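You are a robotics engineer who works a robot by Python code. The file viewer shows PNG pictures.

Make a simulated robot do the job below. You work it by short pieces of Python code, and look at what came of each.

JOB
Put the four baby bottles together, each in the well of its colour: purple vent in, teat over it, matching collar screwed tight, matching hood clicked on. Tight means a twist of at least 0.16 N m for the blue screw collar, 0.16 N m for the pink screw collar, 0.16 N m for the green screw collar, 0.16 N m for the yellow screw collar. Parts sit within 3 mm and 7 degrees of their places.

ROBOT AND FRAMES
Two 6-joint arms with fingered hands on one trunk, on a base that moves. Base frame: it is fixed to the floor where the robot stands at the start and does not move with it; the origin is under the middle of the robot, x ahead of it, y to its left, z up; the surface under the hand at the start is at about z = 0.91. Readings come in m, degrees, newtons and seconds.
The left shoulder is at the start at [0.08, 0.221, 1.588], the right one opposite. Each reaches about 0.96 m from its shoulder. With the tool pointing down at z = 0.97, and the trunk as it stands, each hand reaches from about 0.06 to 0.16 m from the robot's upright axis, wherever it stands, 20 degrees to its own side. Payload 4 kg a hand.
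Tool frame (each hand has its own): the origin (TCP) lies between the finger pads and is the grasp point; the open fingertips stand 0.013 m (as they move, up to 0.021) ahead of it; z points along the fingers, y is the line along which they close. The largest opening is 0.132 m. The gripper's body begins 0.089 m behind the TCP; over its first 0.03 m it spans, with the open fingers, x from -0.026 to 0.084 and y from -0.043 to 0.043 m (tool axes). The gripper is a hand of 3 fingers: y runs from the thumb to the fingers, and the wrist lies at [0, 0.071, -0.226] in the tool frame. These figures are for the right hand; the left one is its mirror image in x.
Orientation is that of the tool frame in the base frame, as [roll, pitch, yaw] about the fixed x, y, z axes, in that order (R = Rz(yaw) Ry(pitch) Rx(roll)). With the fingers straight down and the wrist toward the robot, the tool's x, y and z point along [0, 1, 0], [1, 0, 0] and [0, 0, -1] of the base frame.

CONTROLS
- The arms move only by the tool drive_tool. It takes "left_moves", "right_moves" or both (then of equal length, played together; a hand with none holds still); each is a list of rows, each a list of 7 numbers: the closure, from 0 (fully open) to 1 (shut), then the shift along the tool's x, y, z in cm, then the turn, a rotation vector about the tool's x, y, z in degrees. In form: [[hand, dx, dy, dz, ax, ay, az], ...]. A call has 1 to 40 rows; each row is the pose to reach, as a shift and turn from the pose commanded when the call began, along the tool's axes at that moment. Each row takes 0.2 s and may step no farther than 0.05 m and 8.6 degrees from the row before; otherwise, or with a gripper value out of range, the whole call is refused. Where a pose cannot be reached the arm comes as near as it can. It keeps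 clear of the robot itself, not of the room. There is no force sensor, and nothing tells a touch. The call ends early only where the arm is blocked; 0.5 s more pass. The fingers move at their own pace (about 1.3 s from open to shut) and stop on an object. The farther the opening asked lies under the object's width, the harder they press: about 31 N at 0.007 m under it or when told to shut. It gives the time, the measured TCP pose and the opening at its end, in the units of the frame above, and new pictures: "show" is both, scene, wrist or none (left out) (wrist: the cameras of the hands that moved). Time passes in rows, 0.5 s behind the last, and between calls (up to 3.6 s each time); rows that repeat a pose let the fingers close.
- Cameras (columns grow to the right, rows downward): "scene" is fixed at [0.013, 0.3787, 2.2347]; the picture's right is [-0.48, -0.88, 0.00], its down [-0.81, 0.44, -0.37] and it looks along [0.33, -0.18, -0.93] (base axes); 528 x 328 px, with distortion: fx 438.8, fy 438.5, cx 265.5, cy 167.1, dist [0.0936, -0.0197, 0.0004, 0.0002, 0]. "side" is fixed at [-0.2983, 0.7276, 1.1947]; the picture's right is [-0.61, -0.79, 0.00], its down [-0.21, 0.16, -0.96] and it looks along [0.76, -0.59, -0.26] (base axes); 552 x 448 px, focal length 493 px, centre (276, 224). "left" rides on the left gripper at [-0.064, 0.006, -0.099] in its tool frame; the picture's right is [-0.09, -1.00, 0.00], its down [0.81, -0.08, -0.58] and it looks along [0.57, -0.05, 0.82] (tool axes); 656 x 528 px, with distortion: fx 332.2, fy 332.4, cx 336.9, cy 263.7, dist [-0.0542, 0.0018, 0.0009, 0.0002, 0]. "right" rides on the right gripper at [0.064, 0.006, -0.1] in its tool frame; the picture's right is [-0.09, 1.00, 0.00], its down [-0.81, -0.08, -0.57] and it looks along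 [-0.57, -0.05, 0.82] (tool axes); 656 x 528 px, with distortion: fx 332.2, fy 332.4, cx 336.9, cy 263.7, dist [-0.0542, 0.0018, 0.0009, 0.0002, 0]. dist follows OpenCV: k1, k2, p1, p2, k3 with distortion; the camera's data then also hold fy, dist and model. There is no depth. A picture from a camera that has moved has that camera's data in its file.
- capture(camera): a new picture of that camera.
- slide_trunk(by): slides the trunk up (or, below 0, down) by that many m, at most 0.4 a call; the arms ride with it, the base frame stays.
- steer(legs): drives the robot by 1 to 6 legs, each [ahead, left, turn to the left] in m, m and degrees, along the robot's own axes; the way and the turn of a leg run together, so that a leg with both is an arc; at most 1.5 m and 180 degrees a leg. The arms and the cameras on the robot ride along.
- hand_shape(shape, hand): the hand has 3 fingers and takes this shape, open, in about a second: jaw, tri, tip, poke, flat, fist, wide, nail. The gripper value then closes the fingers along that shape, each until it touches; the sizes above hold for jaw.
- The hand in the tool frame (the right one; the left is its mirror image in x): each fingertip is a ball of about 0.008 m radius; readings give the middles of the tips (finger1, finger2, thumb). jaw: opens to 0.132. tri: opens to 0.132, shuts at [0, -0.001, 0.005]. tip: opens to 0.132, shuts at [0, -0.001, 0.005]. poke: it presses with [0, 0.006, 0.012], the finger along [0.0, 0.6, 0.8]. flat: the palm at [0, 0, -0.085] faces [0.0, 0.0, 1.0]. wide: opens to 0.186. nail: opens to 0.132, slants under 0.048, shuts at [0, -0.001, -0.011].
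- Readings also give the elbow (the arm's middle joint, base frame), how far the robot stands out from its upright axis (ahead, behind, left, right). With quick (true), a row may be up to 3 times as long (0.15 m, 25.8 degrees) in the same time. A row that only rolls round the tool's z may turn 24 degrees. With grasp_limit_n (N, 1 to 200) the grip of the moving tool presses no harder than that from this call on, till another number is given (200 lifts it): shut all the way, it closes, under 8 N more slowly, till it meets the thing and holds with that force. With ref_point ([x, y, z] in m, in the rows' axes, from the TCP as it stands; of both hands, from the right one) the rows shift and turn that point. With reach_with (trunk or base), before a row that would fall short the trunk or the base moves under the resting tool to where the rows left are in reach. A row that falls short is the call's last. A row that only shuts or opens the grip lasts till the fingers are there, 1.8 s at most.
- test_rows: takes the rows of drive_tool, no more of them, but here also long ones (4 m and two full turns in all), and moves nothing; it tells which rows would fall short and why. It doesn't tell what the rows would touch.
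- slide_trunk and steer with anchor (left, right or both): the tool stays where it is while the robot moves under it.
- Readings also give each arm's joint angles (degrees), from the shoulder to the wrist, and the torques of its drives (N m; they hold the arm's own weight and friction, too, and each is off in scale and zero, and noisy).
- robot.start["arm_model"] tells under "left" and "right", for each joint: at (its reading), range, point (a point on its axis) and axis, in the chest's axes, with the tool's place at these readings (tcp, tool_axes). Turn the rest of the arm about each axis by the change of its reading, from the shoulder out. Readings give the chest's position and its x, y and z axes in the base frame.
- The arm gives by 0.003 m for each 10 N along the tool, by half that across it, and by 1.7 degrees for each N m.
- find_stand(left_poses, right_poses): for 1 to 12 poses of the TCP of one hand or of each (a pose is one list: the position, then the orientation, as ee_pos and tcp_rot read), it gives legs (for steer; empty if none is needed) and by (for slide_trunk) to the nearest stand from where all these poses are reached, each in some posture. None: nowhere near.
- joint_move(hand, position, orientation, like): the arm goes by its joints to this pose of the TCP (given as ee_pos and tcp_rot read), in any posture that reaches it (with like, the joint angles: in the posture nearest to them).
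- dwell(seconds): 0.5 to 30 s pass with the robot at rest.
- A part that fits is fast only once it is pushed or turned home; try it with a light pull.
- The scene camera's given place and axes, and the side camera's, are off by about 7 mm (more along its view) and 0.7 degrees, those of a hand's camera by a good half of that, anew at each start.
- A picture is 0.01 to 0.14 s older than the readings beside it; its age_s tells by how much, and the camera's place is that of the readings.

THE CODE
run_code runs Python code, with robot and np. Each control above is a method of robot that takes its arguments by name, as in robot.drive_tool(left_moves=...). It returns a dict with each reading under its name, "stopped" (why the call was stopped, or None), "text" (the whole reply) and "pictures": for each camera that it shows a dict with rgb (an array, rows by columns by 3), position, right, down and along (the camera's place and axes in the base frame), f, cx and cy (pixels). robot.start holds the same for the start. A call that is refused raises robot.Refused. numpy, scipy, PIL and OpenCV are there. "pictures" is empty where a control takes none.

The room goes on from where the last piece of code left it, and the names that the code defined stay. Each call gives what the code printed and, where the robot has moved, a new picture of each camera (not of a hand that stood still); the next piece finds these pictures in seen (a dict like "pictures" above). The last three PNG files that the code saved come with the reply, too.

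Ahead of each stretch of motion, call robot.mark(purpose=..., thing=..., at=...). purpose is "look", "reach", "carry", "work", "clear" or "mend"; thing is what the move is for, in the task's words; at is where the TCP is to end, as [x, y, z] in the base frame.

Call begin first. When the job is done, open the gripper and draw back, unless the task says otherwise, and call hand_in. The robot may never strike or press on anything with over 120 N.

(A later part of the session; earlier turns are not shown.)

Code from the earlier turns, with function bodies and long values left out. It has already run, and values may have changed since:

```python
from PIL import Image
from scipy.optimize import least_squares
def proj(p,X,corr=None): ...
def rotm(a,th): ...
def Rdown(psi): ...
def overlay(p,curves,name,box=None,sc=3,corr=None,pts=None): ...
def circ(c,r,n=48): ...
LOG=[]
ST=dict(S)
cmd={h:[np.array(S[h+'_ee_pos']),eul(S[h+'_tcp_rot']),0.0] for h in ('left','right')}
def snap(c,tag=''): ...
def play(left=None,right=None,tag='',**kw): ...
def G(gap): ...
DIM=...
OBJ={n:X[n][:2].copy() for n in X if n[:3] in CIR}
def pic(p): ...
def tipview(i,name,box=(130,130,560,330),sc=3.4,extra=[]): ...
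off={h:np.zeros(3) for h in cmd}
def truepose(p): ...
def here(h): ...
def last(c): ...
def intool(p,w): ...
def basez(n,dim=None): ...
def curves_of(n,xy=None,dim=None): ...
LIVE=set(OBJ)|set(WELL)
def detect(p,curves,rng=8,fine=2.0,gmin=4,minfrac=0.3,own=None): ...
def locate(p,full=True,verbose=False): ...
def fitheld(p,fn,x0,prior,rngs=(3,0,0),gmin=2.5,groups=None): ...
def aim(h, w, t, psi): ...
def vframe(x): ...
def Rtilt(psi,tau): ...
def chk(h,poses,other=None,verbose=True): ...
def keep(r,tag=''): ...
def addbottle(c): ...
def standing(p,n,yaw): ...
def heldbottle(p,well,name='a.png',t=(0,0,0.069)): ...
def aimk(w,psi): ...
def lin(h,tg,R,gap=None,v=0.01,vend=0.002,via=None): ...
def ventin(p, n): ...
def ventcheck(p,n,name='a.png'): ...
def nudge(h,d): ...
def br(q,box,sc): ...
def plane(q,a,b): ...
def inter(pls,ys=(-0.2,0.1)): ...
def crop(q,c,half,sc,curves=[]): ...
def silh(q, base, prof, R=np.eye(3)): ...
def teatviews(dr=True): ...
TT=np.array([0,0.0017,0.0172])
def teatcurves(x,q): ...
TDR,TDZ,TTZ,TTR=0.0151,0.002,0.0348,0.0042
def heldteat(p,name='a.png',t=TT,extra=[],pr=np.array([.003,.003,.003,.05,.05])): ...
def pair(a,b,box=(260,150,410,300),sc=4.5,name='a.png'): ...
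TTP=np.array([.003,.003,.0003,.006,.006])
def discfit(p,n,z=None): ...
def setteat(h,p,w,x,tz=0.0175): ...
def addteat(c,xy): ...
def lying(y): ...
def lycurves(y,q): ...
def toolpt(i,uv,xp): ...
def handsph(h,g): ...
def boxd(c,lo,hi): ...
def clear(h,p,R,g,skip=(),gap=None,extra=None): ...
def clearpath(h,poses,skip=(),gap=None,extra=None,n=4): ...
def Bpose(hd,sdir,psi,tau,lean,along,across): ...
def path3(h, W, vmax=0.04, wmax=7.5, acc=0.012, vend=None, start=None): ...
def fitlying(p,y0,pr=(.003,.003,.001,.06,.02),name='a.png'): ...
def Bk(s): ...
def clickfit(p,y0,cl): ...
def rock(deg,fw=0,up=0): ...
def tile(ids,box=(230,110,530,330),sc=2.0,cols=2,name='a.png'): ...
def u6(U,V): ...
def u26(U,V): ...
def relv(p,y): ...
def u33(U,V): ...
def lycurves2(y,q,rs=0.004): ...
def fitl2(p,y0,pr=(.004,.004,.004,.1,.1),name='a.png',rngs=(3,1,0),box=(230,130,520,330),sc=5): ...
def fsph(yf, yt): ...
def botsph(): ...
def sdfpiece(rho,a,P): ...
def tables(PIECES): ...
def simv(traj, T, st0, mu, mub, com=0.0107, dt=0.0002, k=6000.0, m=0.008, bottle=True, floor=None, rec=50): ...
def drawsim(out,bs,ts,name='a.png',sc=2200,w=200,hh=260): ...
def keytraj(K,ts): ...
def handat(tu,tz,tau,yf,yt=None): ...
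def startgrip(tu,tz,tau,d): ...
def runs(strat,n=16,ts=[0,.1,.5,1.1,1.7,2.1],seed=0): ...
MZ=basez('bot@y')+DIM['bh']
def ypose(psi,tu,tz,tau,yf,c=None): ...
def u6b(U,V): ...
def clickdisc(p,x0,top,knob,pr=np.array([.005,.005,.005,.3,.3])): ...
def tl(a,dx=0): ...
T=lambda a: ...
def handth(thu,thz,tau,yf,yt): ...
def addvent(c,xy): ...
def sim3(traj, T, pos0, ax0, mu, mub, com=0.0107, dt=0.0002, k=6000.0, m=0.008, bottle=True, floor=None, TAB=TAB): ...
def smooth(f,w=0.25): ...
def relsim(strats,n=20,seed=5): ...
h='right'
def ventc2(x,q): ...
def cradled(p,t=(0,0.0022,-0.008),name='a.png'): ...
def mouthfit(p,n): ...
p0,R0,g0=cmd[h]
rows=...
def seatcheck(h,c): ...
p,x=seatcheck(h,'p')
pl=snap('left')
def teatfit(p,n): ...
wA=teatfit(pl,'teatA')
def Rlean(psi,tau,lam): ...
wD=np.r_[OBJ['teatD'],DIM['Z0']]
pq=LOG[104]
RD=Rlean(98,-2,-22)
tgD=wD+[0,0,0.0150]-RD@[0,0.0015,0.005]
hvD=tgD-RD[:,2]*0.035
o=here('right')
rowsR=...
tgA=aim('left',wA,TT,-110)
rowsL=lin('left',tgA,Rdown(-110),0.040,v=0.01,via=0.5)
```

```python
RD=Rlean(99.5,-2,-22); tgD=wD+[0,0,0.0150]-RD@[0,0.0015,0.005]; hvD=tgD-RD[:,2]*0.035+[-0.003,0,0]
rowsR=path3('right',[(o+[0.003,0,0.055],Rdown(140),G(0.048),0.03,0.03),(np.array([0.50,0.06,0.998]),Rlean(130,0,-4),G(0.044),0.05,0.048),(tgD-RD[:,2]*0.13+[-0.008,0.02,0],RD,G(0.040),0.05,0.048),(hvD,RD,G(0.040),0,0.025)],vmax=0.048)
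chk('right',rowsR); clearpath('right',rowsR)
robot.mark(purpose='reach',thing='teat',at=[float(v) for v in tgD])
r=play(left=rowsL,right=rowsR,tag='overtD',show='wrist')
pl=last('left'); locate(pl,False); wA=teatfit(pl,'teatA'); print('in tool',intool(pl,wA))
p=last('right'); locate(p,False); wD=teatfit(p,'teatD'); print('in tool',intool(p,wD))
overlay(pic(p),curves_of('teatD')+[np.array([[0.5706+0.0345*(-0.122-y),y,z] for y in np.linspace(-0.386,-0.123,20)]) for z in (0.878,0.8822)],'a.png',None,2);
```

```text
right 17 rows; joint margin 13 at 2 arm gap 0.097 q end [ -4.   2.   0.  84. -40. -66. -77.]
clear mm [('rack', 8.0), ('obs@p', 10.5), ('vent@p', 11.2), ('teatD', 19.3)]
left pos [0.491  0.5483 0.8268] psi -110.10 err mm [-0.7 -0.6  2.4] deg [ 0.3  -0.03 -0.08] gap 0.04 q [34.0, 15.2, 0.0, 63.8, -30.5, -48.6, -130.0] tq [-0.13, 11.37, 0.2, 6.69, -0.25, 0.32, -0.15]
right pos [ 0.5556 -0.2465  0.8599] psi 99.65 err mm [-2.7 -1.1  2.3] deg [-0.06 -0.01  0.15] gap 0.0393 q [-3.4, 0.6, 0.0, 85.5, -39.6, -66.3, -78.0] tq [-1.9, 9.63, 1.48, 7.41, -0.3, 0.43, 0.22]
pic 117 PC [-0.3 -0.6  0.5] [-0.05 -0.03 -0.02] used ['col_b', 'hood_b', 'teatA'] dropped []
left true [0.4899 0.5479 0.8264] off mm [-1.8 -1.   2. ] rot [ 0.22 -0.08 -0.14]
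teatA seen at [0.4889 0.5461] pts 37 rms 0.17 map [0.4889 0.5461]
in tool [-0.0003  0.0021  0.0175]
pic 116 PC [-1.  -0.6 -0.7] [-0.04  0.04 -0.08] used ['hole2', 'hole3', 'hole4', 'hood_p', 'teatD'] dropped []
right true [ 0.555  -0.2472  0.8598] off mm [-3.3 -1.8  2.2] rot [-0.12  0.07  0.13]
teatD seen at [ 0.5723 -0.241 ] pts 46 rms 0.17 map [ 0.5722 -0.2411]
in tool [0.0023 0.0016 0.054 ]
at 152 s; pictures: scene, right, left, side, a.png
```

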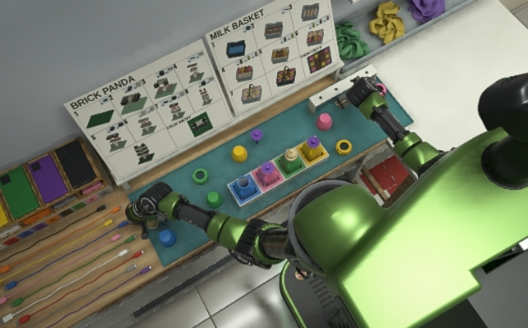

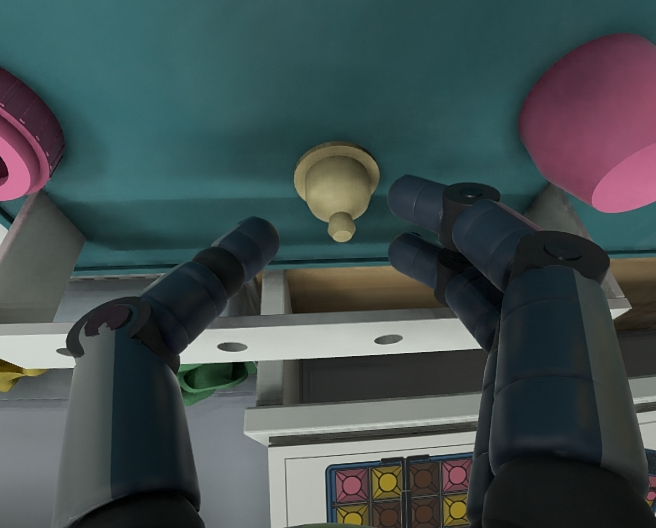

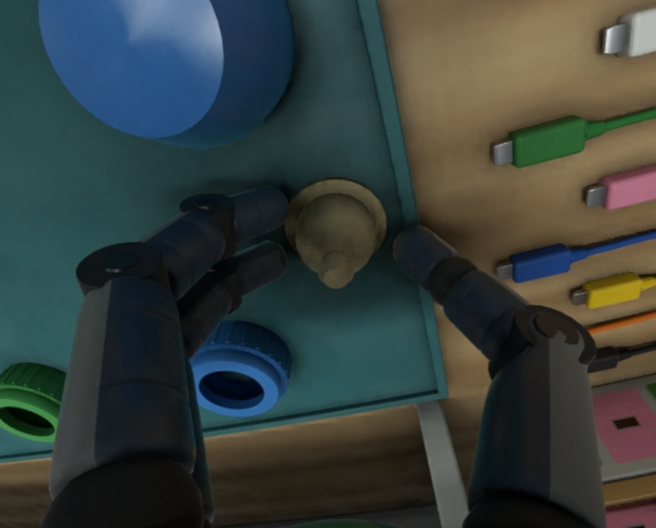

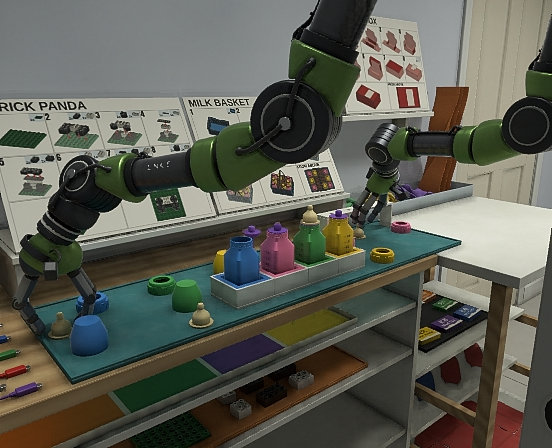

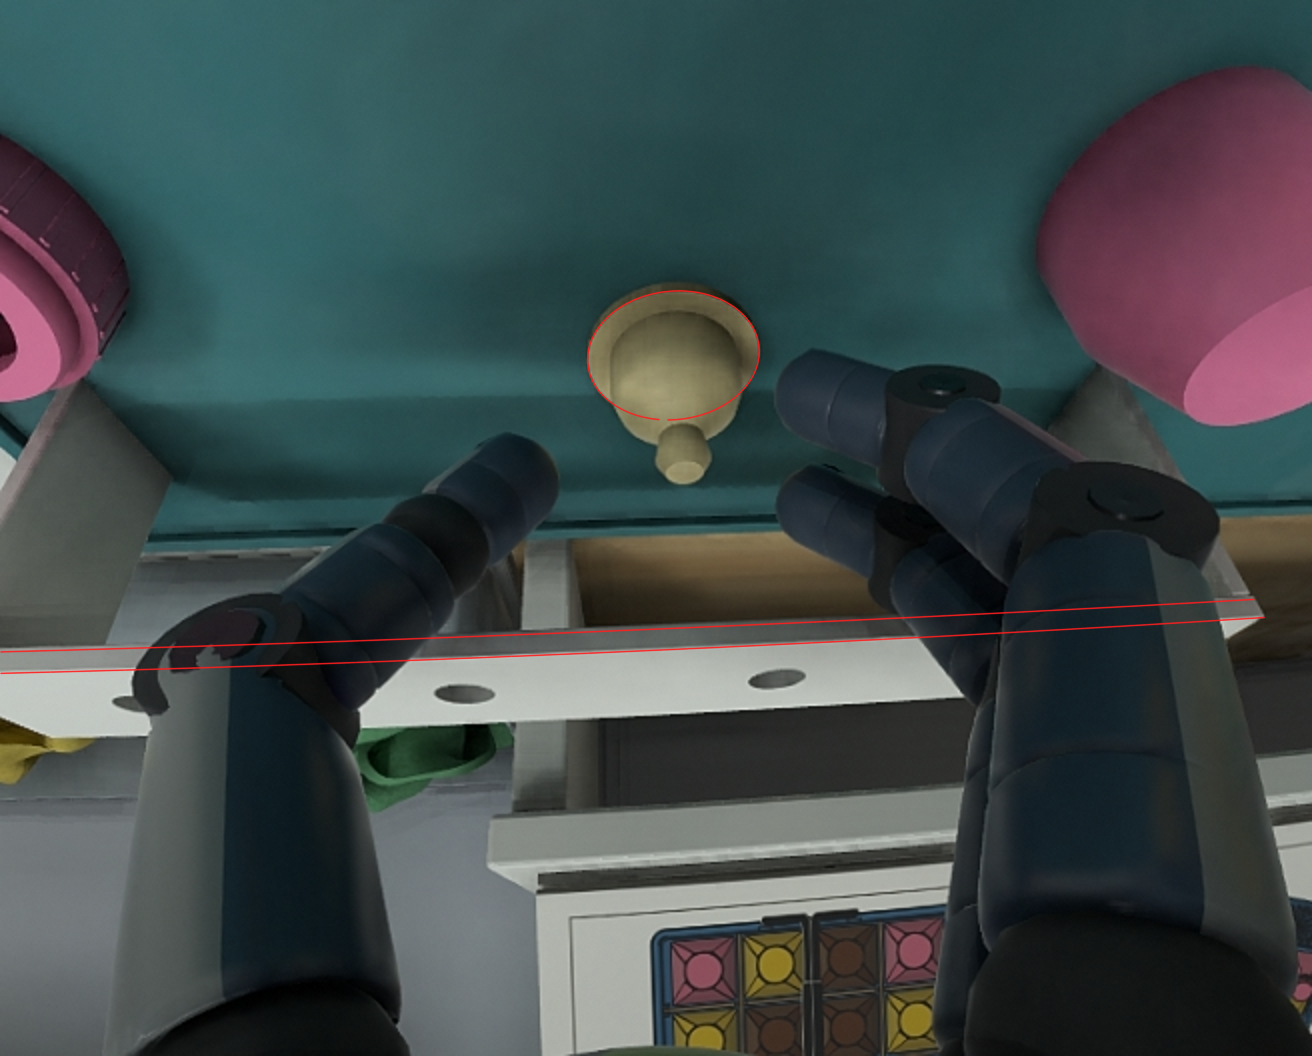

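```python
tgD=wD+[0,0,0.0155]-RD@[0,0.0015,0.005]
rowsR=path3('right',[(tgD,RD,G(0.040),0,0.012)]); clearpath('right',rowsR)
pL,RL,_=cmd['left']; rowsL=[(pL,RL,G(0.040))]*(len(rowsR)-1)
robot.mark(purpose='reach',thing='teat',at=[float(v) for v in tgD])
r=play(right=rowsR,tag='attD',show='wrist')
p=last('right'); locate(p,False); w2=teatfit(p,'teatD'); o,R=truepose(p)
print('tips rel teat',[np.round(o+R@t-w2,4) for t in p['right_tips']],'mid dome in tool',intool(p,w2+[0,0,0.0155]))
tipview(p['id'],'a.png',(200,130,500,330),4,extra=curves_of('teatD'));
```

```text
clear mm [('mat', 4.0), ('rack', 4.1), ('teatD', 4.7), ('hood_p', 31.8)]
right pos [ 0.5694 -0.2419  0.8271] psi 99.61 err mm [-4.6 -0.7  0.3] deg [ 0.14 -0.11  0.23] gap 0.0393 q [-3.7, 4.0, 0.0, 76.2, -41.3, -61.8, -73.2] tq [-1.14, 10.36, 1.41, 7.13, -0.36, 0.34, 0.19]
pic 118 PC [-0.1 -0.7 -0. ] [ 0.08 -0.1   0.71] used ['hole2', 'hole3', 'hole4', 'teatD'] dropped []
right true [ 0.5696 -0.2427  0.828 ] off mm [-4.4 -1.5  1.3] rot [ 0.19 -0.16  0.96]
teatD seen at [ 0.5723 -0.2411] pts 34 rms 0.23 map [ 0.5722 -0.2411]
tips rel teat [array([-0.017 ,  0.0245,  0.0105]), array([0.0043, 0.028 , 0.0197]), array([ 0.0038, -0.0297,  0.0143])] mid dome in tool [-0.0013  0.0009  0.0045]
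at 154 s; pictures: scene, right, side, a.png
```

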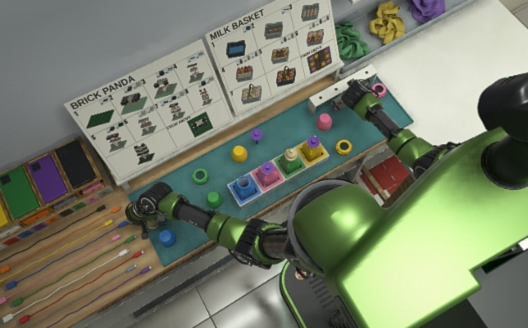

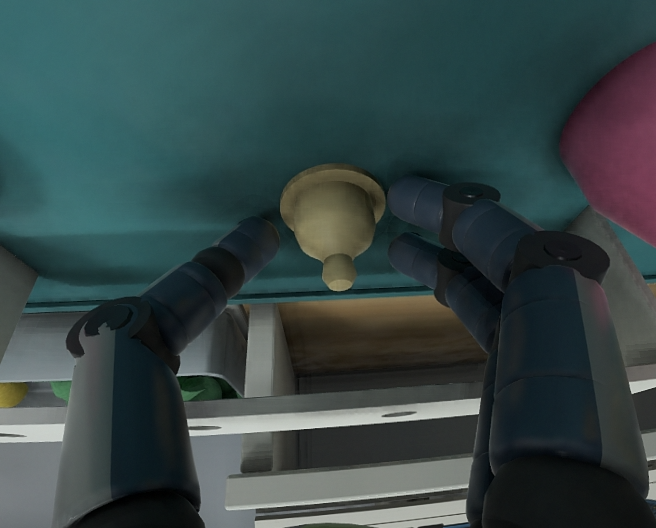

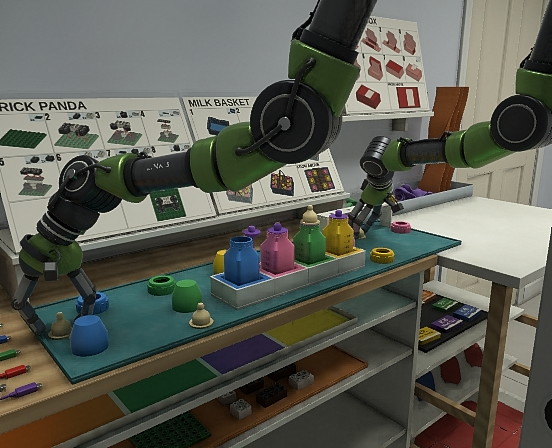

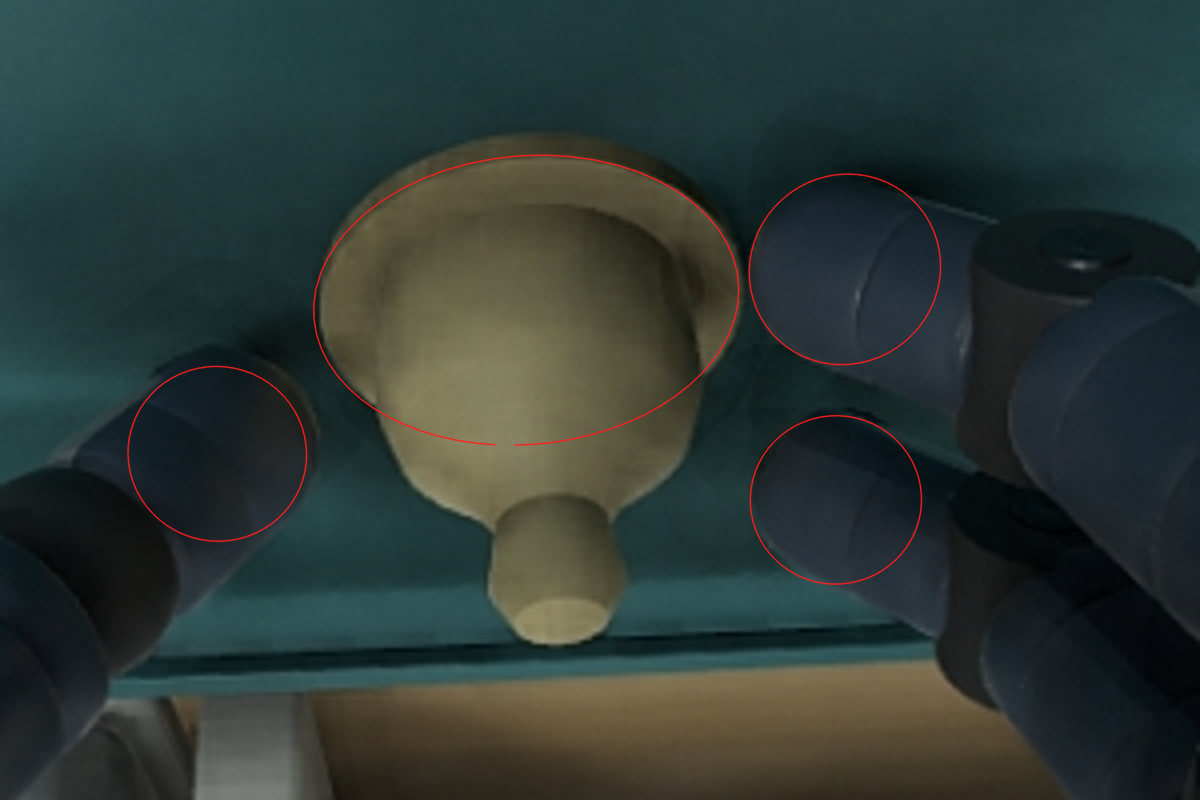

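```python
p0,R0,g0=cmd['right']; p1=p0+[0.0018,0.0,0.0013]
rowsR=[(p1,R0,g0),(p1,R0,G(0.034)),(p1,R0,G(0.016))]
pL,RL,gL=cmd['left']; rowsL=[(pL,RL,gL),(pL,RL,G(0.034)),(pL,RL,G(0.014))]
r=play(left=rowsL,right=rowsR,tag='griptD',show='wrist',grasp_limit_n=5); print(ST['right_fingertips'],ST['left_fingertips'])
LIVE.discard('teatA'); LIVE.discard('teatD')
pl=snap('left'); locate(pl,False); xA=heldteat(pl,'b.png',pr=TTP)
p=snap('right'); locate(p,False); xD=heldteat(p,'a.png',t=intool(p,w2),pr=TTP)
```

```text
left pos [0.4898 0.5478 0.8251] psi -110.00 err mm [-1.9 -1.1  0.7] deg [-0.15 -0.08  0.02] gap 0.0275 q [34.1, 15.3, 0.0, 63.6, -30.2, -48.6, -130.1] tq [-0.13, 12.34, 0.1, 8.24, -0.42, 0.36, -0.2]
right pos [ 0.5719 -0.2423  0.8293] psi 99.61 err mm [-3.9 -1.1  1.2] deg [ 0.14 -0.11  0.23] gap 0.024 q [-3.7, 4.2, 0.0, 76.3, -41.1, -62.0, -73.5] tq [-0.59, 10.44, 1.39, 6.28, -0.35, 0.3, 0.17]
[[0.012, 0.0211, 0.0057], [-0.0117, 0.0164, 0.0042], [0.0003, -0.0193, 0.003]] [[-0.0119, 0.0202, 0.0047], [0.012, 0.0202, 0.0052], [-0.0004, -0.0212, 0.0028]]
pic 121 PC [-0.8 -0.1  0.5] [ 0.1   0.   -0.09] used ['col_b', 'col_g', 'hood_b'] dropped []
left true [0.4899 0.5479 0.8253] off mm [-1.8 -1.   0.9] rot [-0.04 -0.01 -0.17]
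fit rms px [(0, 23, 0.46), (1, 21, 0.58), (2, 19, 0.32)]
teat foot [0.4889 0.5464 0.8086] tilt [1.17 1.3 ] in tool [-0.0004  0.0017  0.0167]
pic 122 PC [-0.1  0.2 -0. ] [-0.01 -0.14 -0.01] used ['hole2', 'hole3', 'hole4'] dropped []
right true [ 0.5719 -0.2422  0.8296] off mm [-3.9 -1.   1.5] rot [ 0.12 -0.2   0.21]
fit rms px [(0, 22, 0.61), (1, 16, 1.28), (2, 23, 0.27)]
teat foot [ 0.5723 -0.2398  0.8088] tilt [-0.29  0.14] in tool [0.0071 0.0015 0.0196]
at 156 s; pictures: scene, right, left, side, b.png, a.png
```

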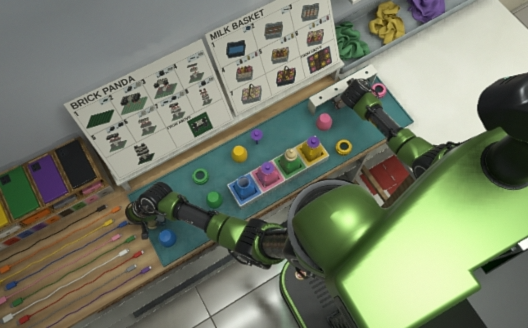

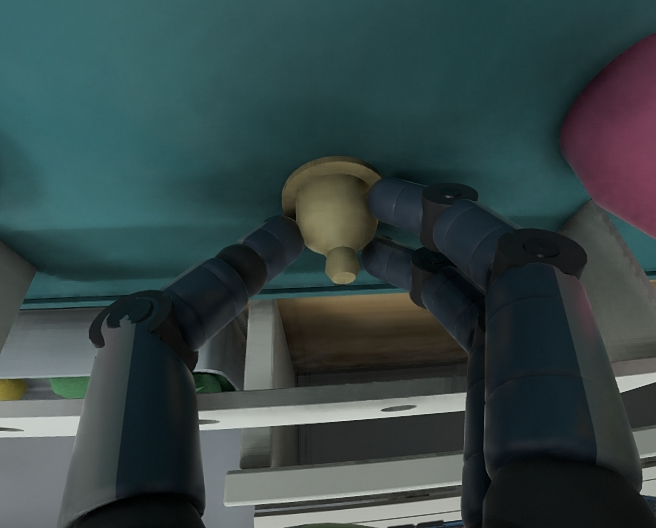

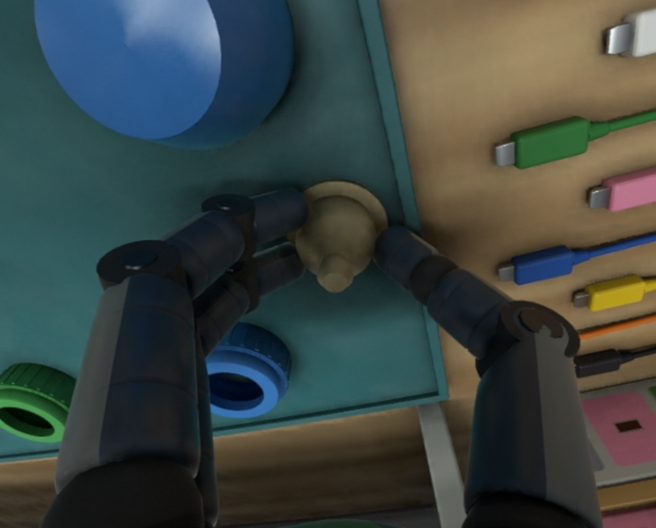

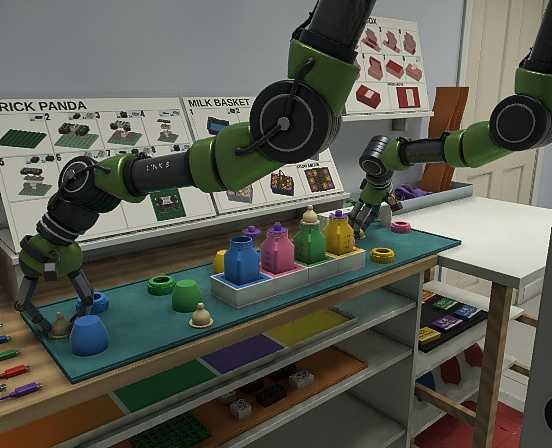

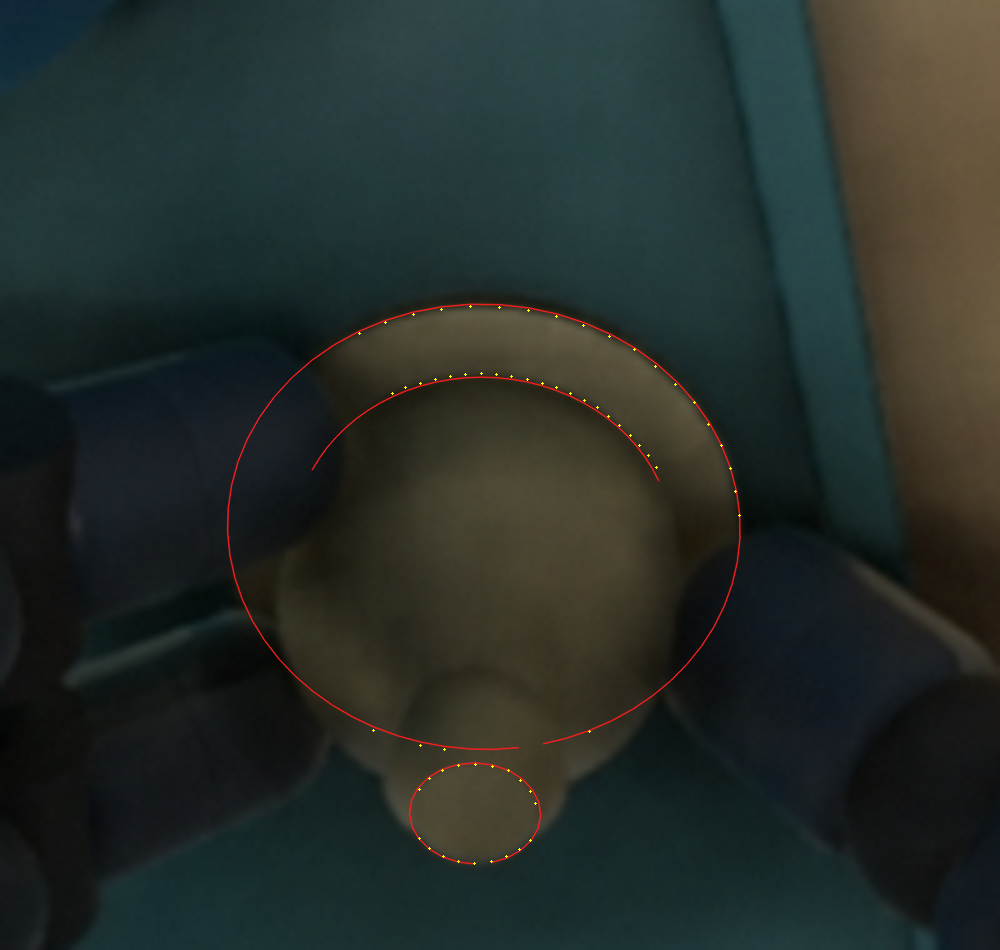

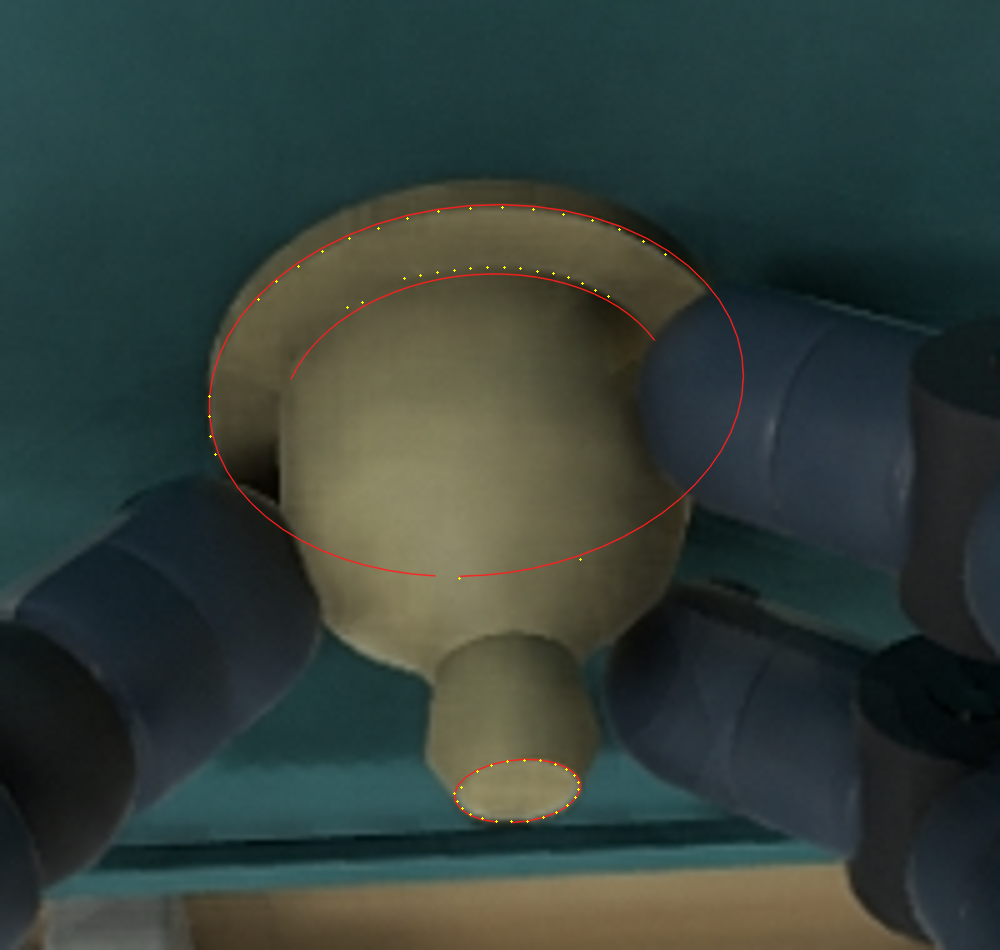

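```python
p0,R0,g0=cmd['right']; rowsR=[(p0+np.array([-0.5,-0.03,0.87])*d,R0,g0) for d in (0.003,0.010,0.020,0.030)]
pL,RL,gL=cmd['left']; rowsL=[(pL+[0,0,d],RL,gL) for d in (0.003,0.010,0.020,0.030)]
robot.mark(purpose='carry',thing='teat',at=[float(v) for v in rowsR[-1][0]+off['right']])
tD0=intool(p,xD[:3]); tA0=intool(pl,xA[:3])
r=play(left=rowsL,right=rowsR,tag='lifttD',show='wrist'); print(ST['right_fingertips'],ST['left_fingertips'])
pl=snap('left'); locate(pl,False); xA=heldteat(pl,'b.png',t=tA0,pr=TTP)
p=snap('right'); locate(p,False); xD=heldteat(p,'a.png',t=tD0,pr=np.array([.002,.002,.002,.06,.06]))
```

```text
left pos [0.4902 0.5475 0.8554] psi -110.00 err mm [-1.5 -1.4  1. ] deg [-0.15 -0.08  0.02] gap 0.0266 q [34.1, 13.9, 0.0, 70.7, -28.0, -53.7, -133.7] tq [-0.46, 12.72, 0.15, 8.63, -0.46, 0.29, -0.17]
right pos [ 0.5567 -0.243   0.8554] psi 99.61 err mm [-4.1 -0.9  1.2] deg [ 0.14 -0.11  0.23] gap 0.0242 q [-3.7, 0.8, 0.0, 84.7, -39.6, -65.8, -77.0] tq [-0.14, 10.21, 1.72, 6.97, -0.3, 0.31, 0.08]
[[0.0119, 0.0208, 0.0054], [-0.0117, 0.0164, 0.0042], [0.0011, -0.0202, 0.0039]] [[-0.0119, 0.0202, 0.0047], [0.012, 0.0202, 0.0052], [-0.0005, -0.0201, 0.0027]]
pic 125 PC [ 0.   0.1 -0.5] [ 0.14  0.06 -0.09] used ['col_b', 'col_g', 'hood_b'] dropped []
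left true [0.49   0.5478 0.8557] off mm [-1.8 -1.   1.2] rot [-0.01 -0.03 -0.18]
fit rms px [(0, 18, 0.96), (1, 20, 0.35), (2, 20, 0.44)]
teat foot [0.4882 0.5464 0.8394] tilt [1.29 1.9 ] in tool [-0.0011  0.0019  0.0163]
pic 126 PC [-0.9 -0.2  0.1] [-0.03 -0.07 -0.08] used ['hole2', 'hole3', 'hole4', 'hood_p'] dropped []
right true [ 0.5558 -0.2433  0.8555] off mm [-4.9 -1.2  1.3] rot [ 0.11 -0.14  0.21]
fit rms px [(0, 21, 0.38), (1, 7, 1.11), (2, 19, 0.22)]
teat foot [ 0.5516 -0.2408  0.8366] tilt [0.55 2.68] in tool [0.0106 0.0024 0.0162]
at 157 s; pictures: scene, right, left, side, b.png, a.png
```

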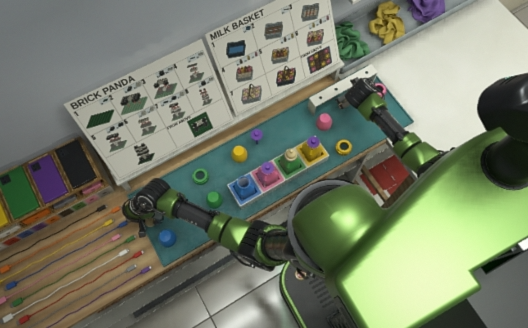

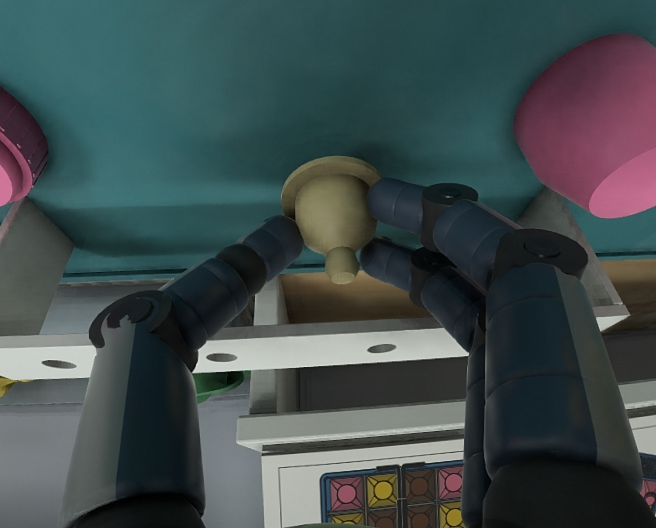

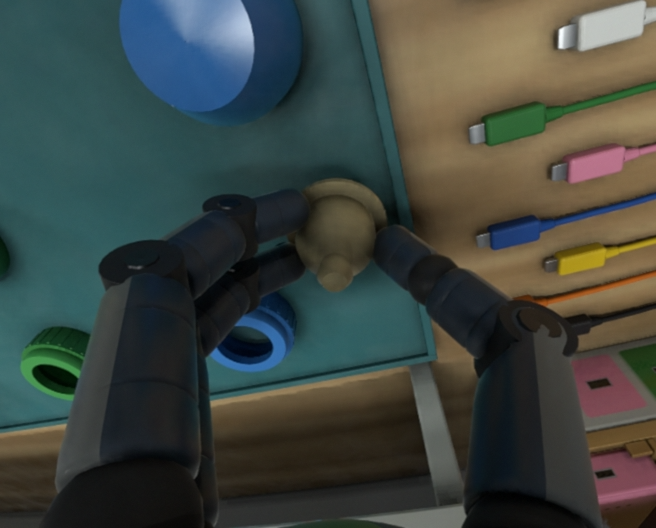

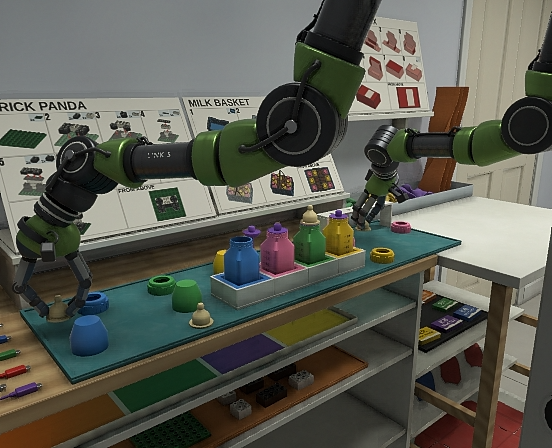

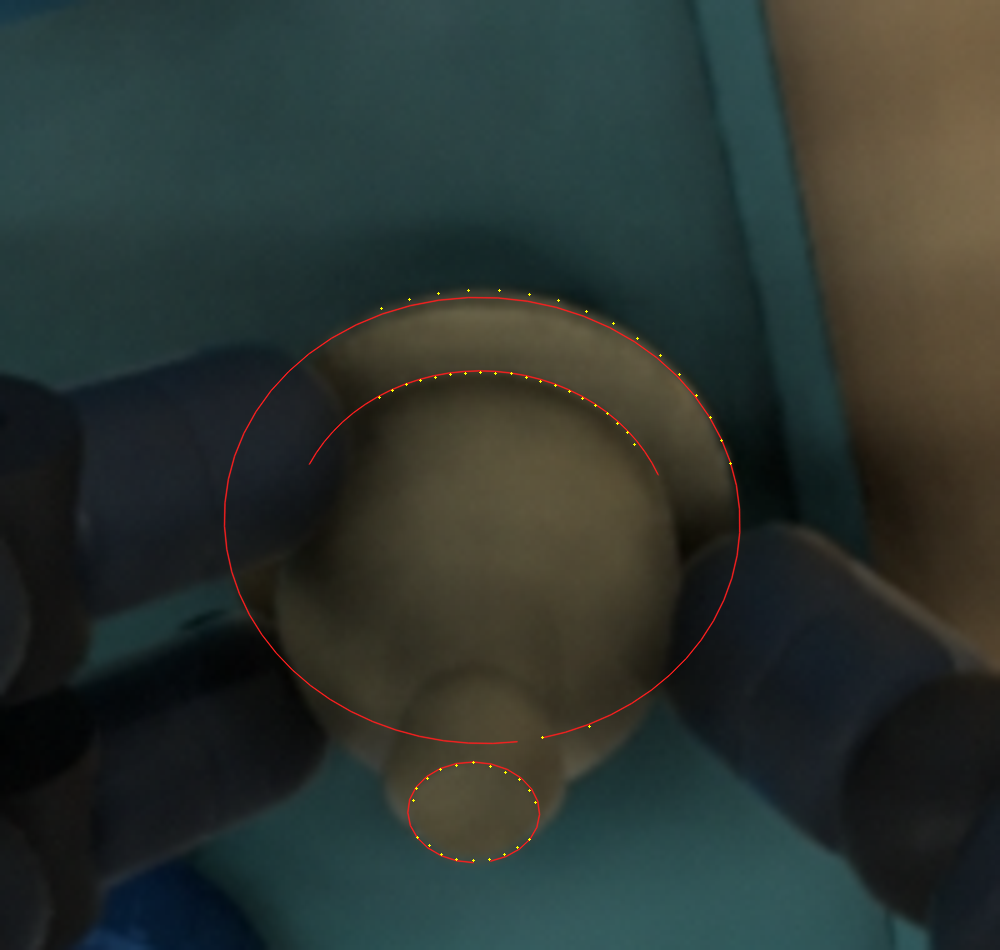

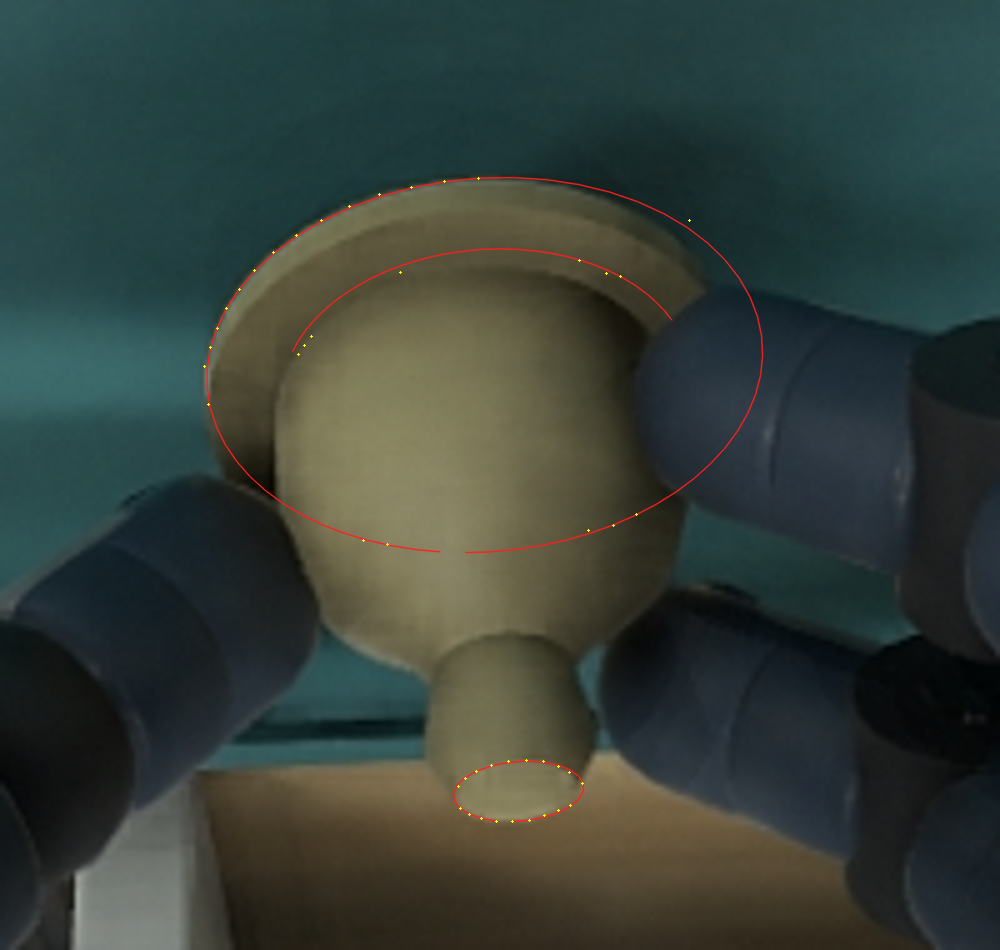

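```python
def teatc2(x,q,th=0.0025,rd=0.0148,rt=None):
    R=vframe(x); T=lambda a:np.array(a)@R.T+x[:3]; c=R.T@(q['position']-x[:3]); a0=np.arctan2(c[1],c[0]); n=np.array([-c[1],c[0],0]); n/=np.linalg.norm(n)
    arc=lambda r,z,w,N=36:T(np.c_[r*np.cos(a0+np.linspace(-w,w,N)),r*np.sin(a0+np.linspace(-w,w,N)),np.full(N,z)]); rt=rt or DIM['tr']
    return [arc(rt,th,2.0,50),arc(rt,0,1.0),arc(rd,th,1.0),T(circ([0,0,TTZ],TTR,24)[:-1])]
print(TDR,TDZ,TTZ,TTR,TTP)
for i in (122,126):
    pp=LOG[i]; o,R=truepose(pp); x0=np.r_[o+R@tD0+[-0.001,0,0],0,0,0.0025,0.0148]
    x,cs,E=fitheld(pp,lambda x,q:teatc2(x,q,x[5],x[6]),x0,np.array([.002,.002,.002,.03,.03,.001,.001]),rngs=(2,0,0),groups=[[0,1,2],[3]],gmin=1.5)
    print(x[:3],np.degrees(x[3:5]),x[5:],intool(pp,x[:3]))
    q=pic(pp); q=dict(q,rgb=np.clip((q['rgb']/255.)**0.7*320,0,255).astype(np.uint8)); overlay(q,cs,'a.png' if i==122 else 'b.png',(260,140,410,300),6,None,E)
```

```text
0.0151 0.002 0.0348 0.0042 [0.003  0.003  0.0003 0.006  0.006 ]
fit rms px [(0, 23, 0.4), (1, 35, 0.43), (2, 25, 0.37), (3, 23, 0.44)]
[ 0.5706 -0.24    0.8097] [-0.1409  0.3599] [0.0026 0.0153] [0.0084 0.0016 0.0181]
fit rms px [(0, 25, 0.49), (1, 35, 0.45), (2, 29, 0.34), (3, 21, 0.4)]
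[ 0.5544 -0.2413  0.8357] [-0.5096  0.3917] [0.0028 0.0154] [0.0085 0.0015 0.0179]
at 157 s; pictures: a.png, b.png
```

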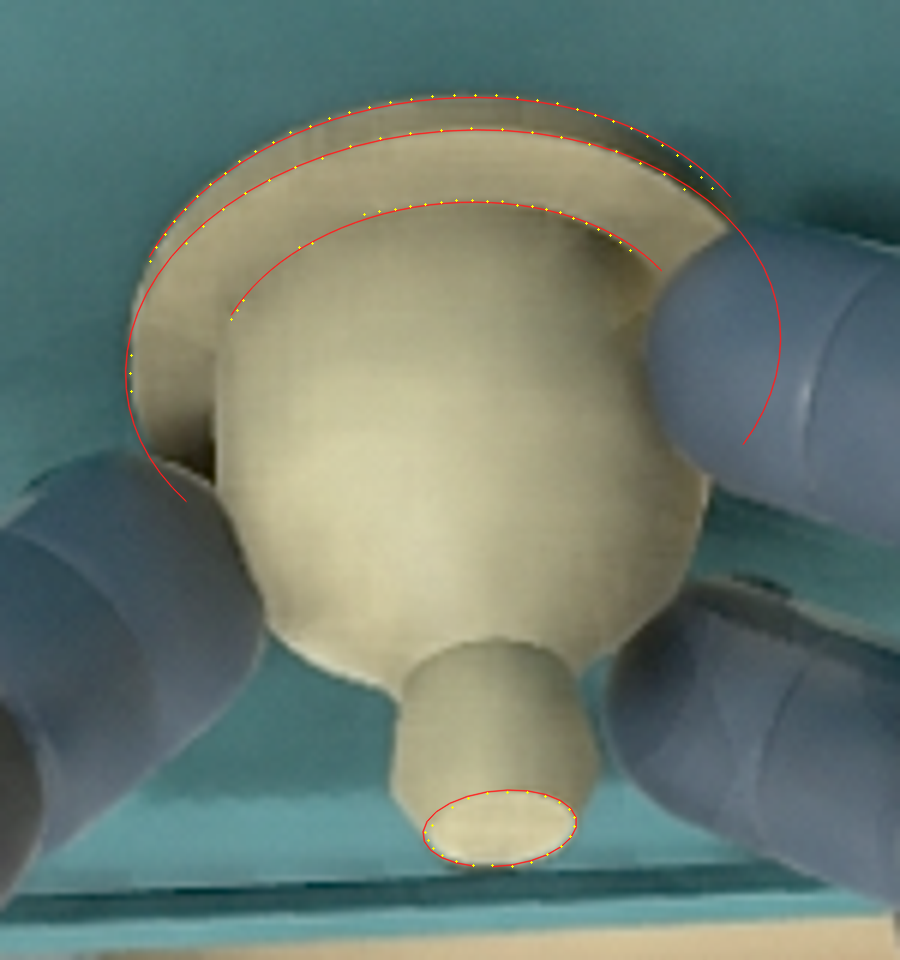

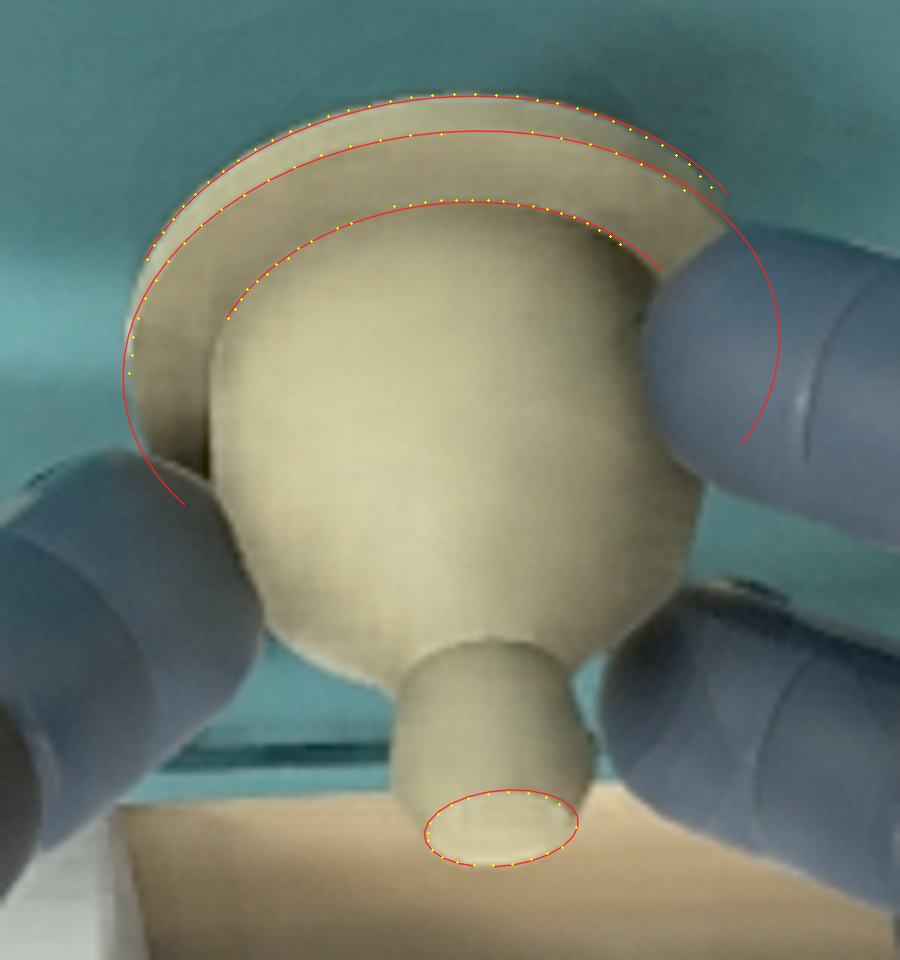

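```python
h='right'; tD=np.array([0.0078,0.0015,0.0189]); o,R=truepose(p); DZ=basez('vent@y')+DIM['vh']; print('disc z',DZ)
Rg=truepose(LOG[122])[1]   # the hand's attitude with the teat flat
def Rz(a): return rotm([0,0,1],np.radians(a))
teatS=np.array([np.r_[tD+Rg.T@np.array([0.016*np.cos(a),0.016*np.sin(a),0.002]),0.005] for a in np.linspace(0,2*np.pi,9)[:-1]])
for dps in (8,15,25):
    Ry=Rz(dps)@Rg; hv=np.r_[OBJ['vent@y'],DZ+0.020]-Ry@tD
    rows=path3(h,[(o+[-0.030,0.003,0.065],Rg,None,0.04,0.03),(hv+[0.012,-0.045,0.012],Ry,None,0.03,0.045),(hv,Ry,None,0,0.02)],vmax=0.045)
    chk(h,rows); clearpath(h,rows[1:],extra=teatS,gap=0.024)
```

```text
disc z 0.9249954370733755
right 12 rows; joint margin 17 at 11 arm gap 0.211 q end [-39.  -4.   0. 108. -43. -98. -68.]
clear mm [('vent@y', 6.8), ('rack', 8.7), ('obs@y', 19.1), ('mat', 31.5)]
right 12 rows; joint margin 23 at 11 arm gap 0.22 q end [-38.  -6.   0. 110. -42. -92. -74.]
clear mm [('vent@y', 6.8), ('rack', 8.7), ('obs@y', 19.1), ('mat', 31.5)]
right 12 rows; joint margin 30 at 11 arm gap 0.234 q end [-36.  -8.   0. 112. -39. -85. -83.]
clear mm [('vent@y', 6.8), ('rack', 8.7), ('obs@y', 19.1), ('mat', 31.5)]
at 157 s; pictures: none, as the robot has not moved
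```

```python
Ry=Rz(12)@Rg; hv=np.r_[OBJ['vent@y'],DZ+0.021]-Ry@tD
rows=path3(h,[(o+[-0.030,0.003,0.065],Rg,None,0.04,0.03),(hv+[0.012,-0.045,0.012],Ry,None,0.03,0.045),(hv,Ry,None,0,0.02)],vmax=0.045)
robot.mark(purpose='carry',thing='teat',at=[float(v) for v in hv-[0,0,0.021]])
r=play(right=rows,tag='tDovery',show='wrist'); print(ST['right_fingertips'])
p=snap('right'); LIVE.discard('vent@y'); locate(p,False); LIVE.add('vent@y')
o,R=truepose(p); x0=np.r_[o+R@tD,0,0]
x,cs,E=fitheld(p,lambda x,q:teatc2(x,q,0.0026,0.0151,0.0203),x0,np.array([.002,.002,.0005,.03,.03]),rngs=(2,0,0),groups=[[0,1,2],[3]],gmin=1.5); xD=x
print('teat',x[:3],np.degrees(x[3:5]),intool(p,x[:3]))
xw,cw,Ew=fitheld(p,lambda x,q:ventc2(x,q)[:2],np.r_[OBJ['vent@y'],DZ,0,0],np.array([.002,.002,.0003,.002,.002]),rngs=(2,0),groups=[[0,1]],gmin=3); print('disc',xw[:3],OBJ['vent@y'])
q=pic(p); q=dict(q,rgb=np.clip((q['rgb']/255.)**0.7*320,0,255).astype(np.uint8)); overlay(q,cs+cw,'a.png',(240,90,430,300),5,None,np.vstack([E,Ew]));
```

```text
right pos [ 0.4453 -0.0379  0.9665] psi 111.14 err mm [-3.4 -3.1  1.4] deg [ 0.04 -0.39 -0.25] gap 0.0231 q [-38.9, -6.8, 0.0, 111.2, -42.9, -95.3, -71.3] tq [-0.47, 6.67, 0.86, 6.28, -0.4, 0.27, 0.14]
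[[0.0119, 0.0208, 0.0054], [-0.012, 0.0176, 0.0055], [-0.0002, -0.0191, 0.0039]]
pic 128 PC [-0.6  0.5  0.2] [-0.04 -0.    0.03] used ['col_g', 'hole1', 'hole2', 'hood_p', 'teat@g', 'vent@p'] dropped []
right true [ 0.4445 -0.0377  0.9673] off mm [-4.2 -2.9  2.2] rot [-0.04 -0.32 -0.21]
fit rms px [(0, 29, 0.23), (1, 30, 0.51), (2, 30, 0.38), (3, 24, 0.35)]
teat [ 0.4418 -0.0363  0.9473] [-2.2529  3.2917] [0.0095 0.0015 0.0177]
fit rms px [(0, 16, 0.45), (1, 24, 0.2)]
disc [ 0.4428 -0.0337  0.9249] [ 0.4429 -0.0339]
at 160 s; pictures: scene, right, side, a.png
```

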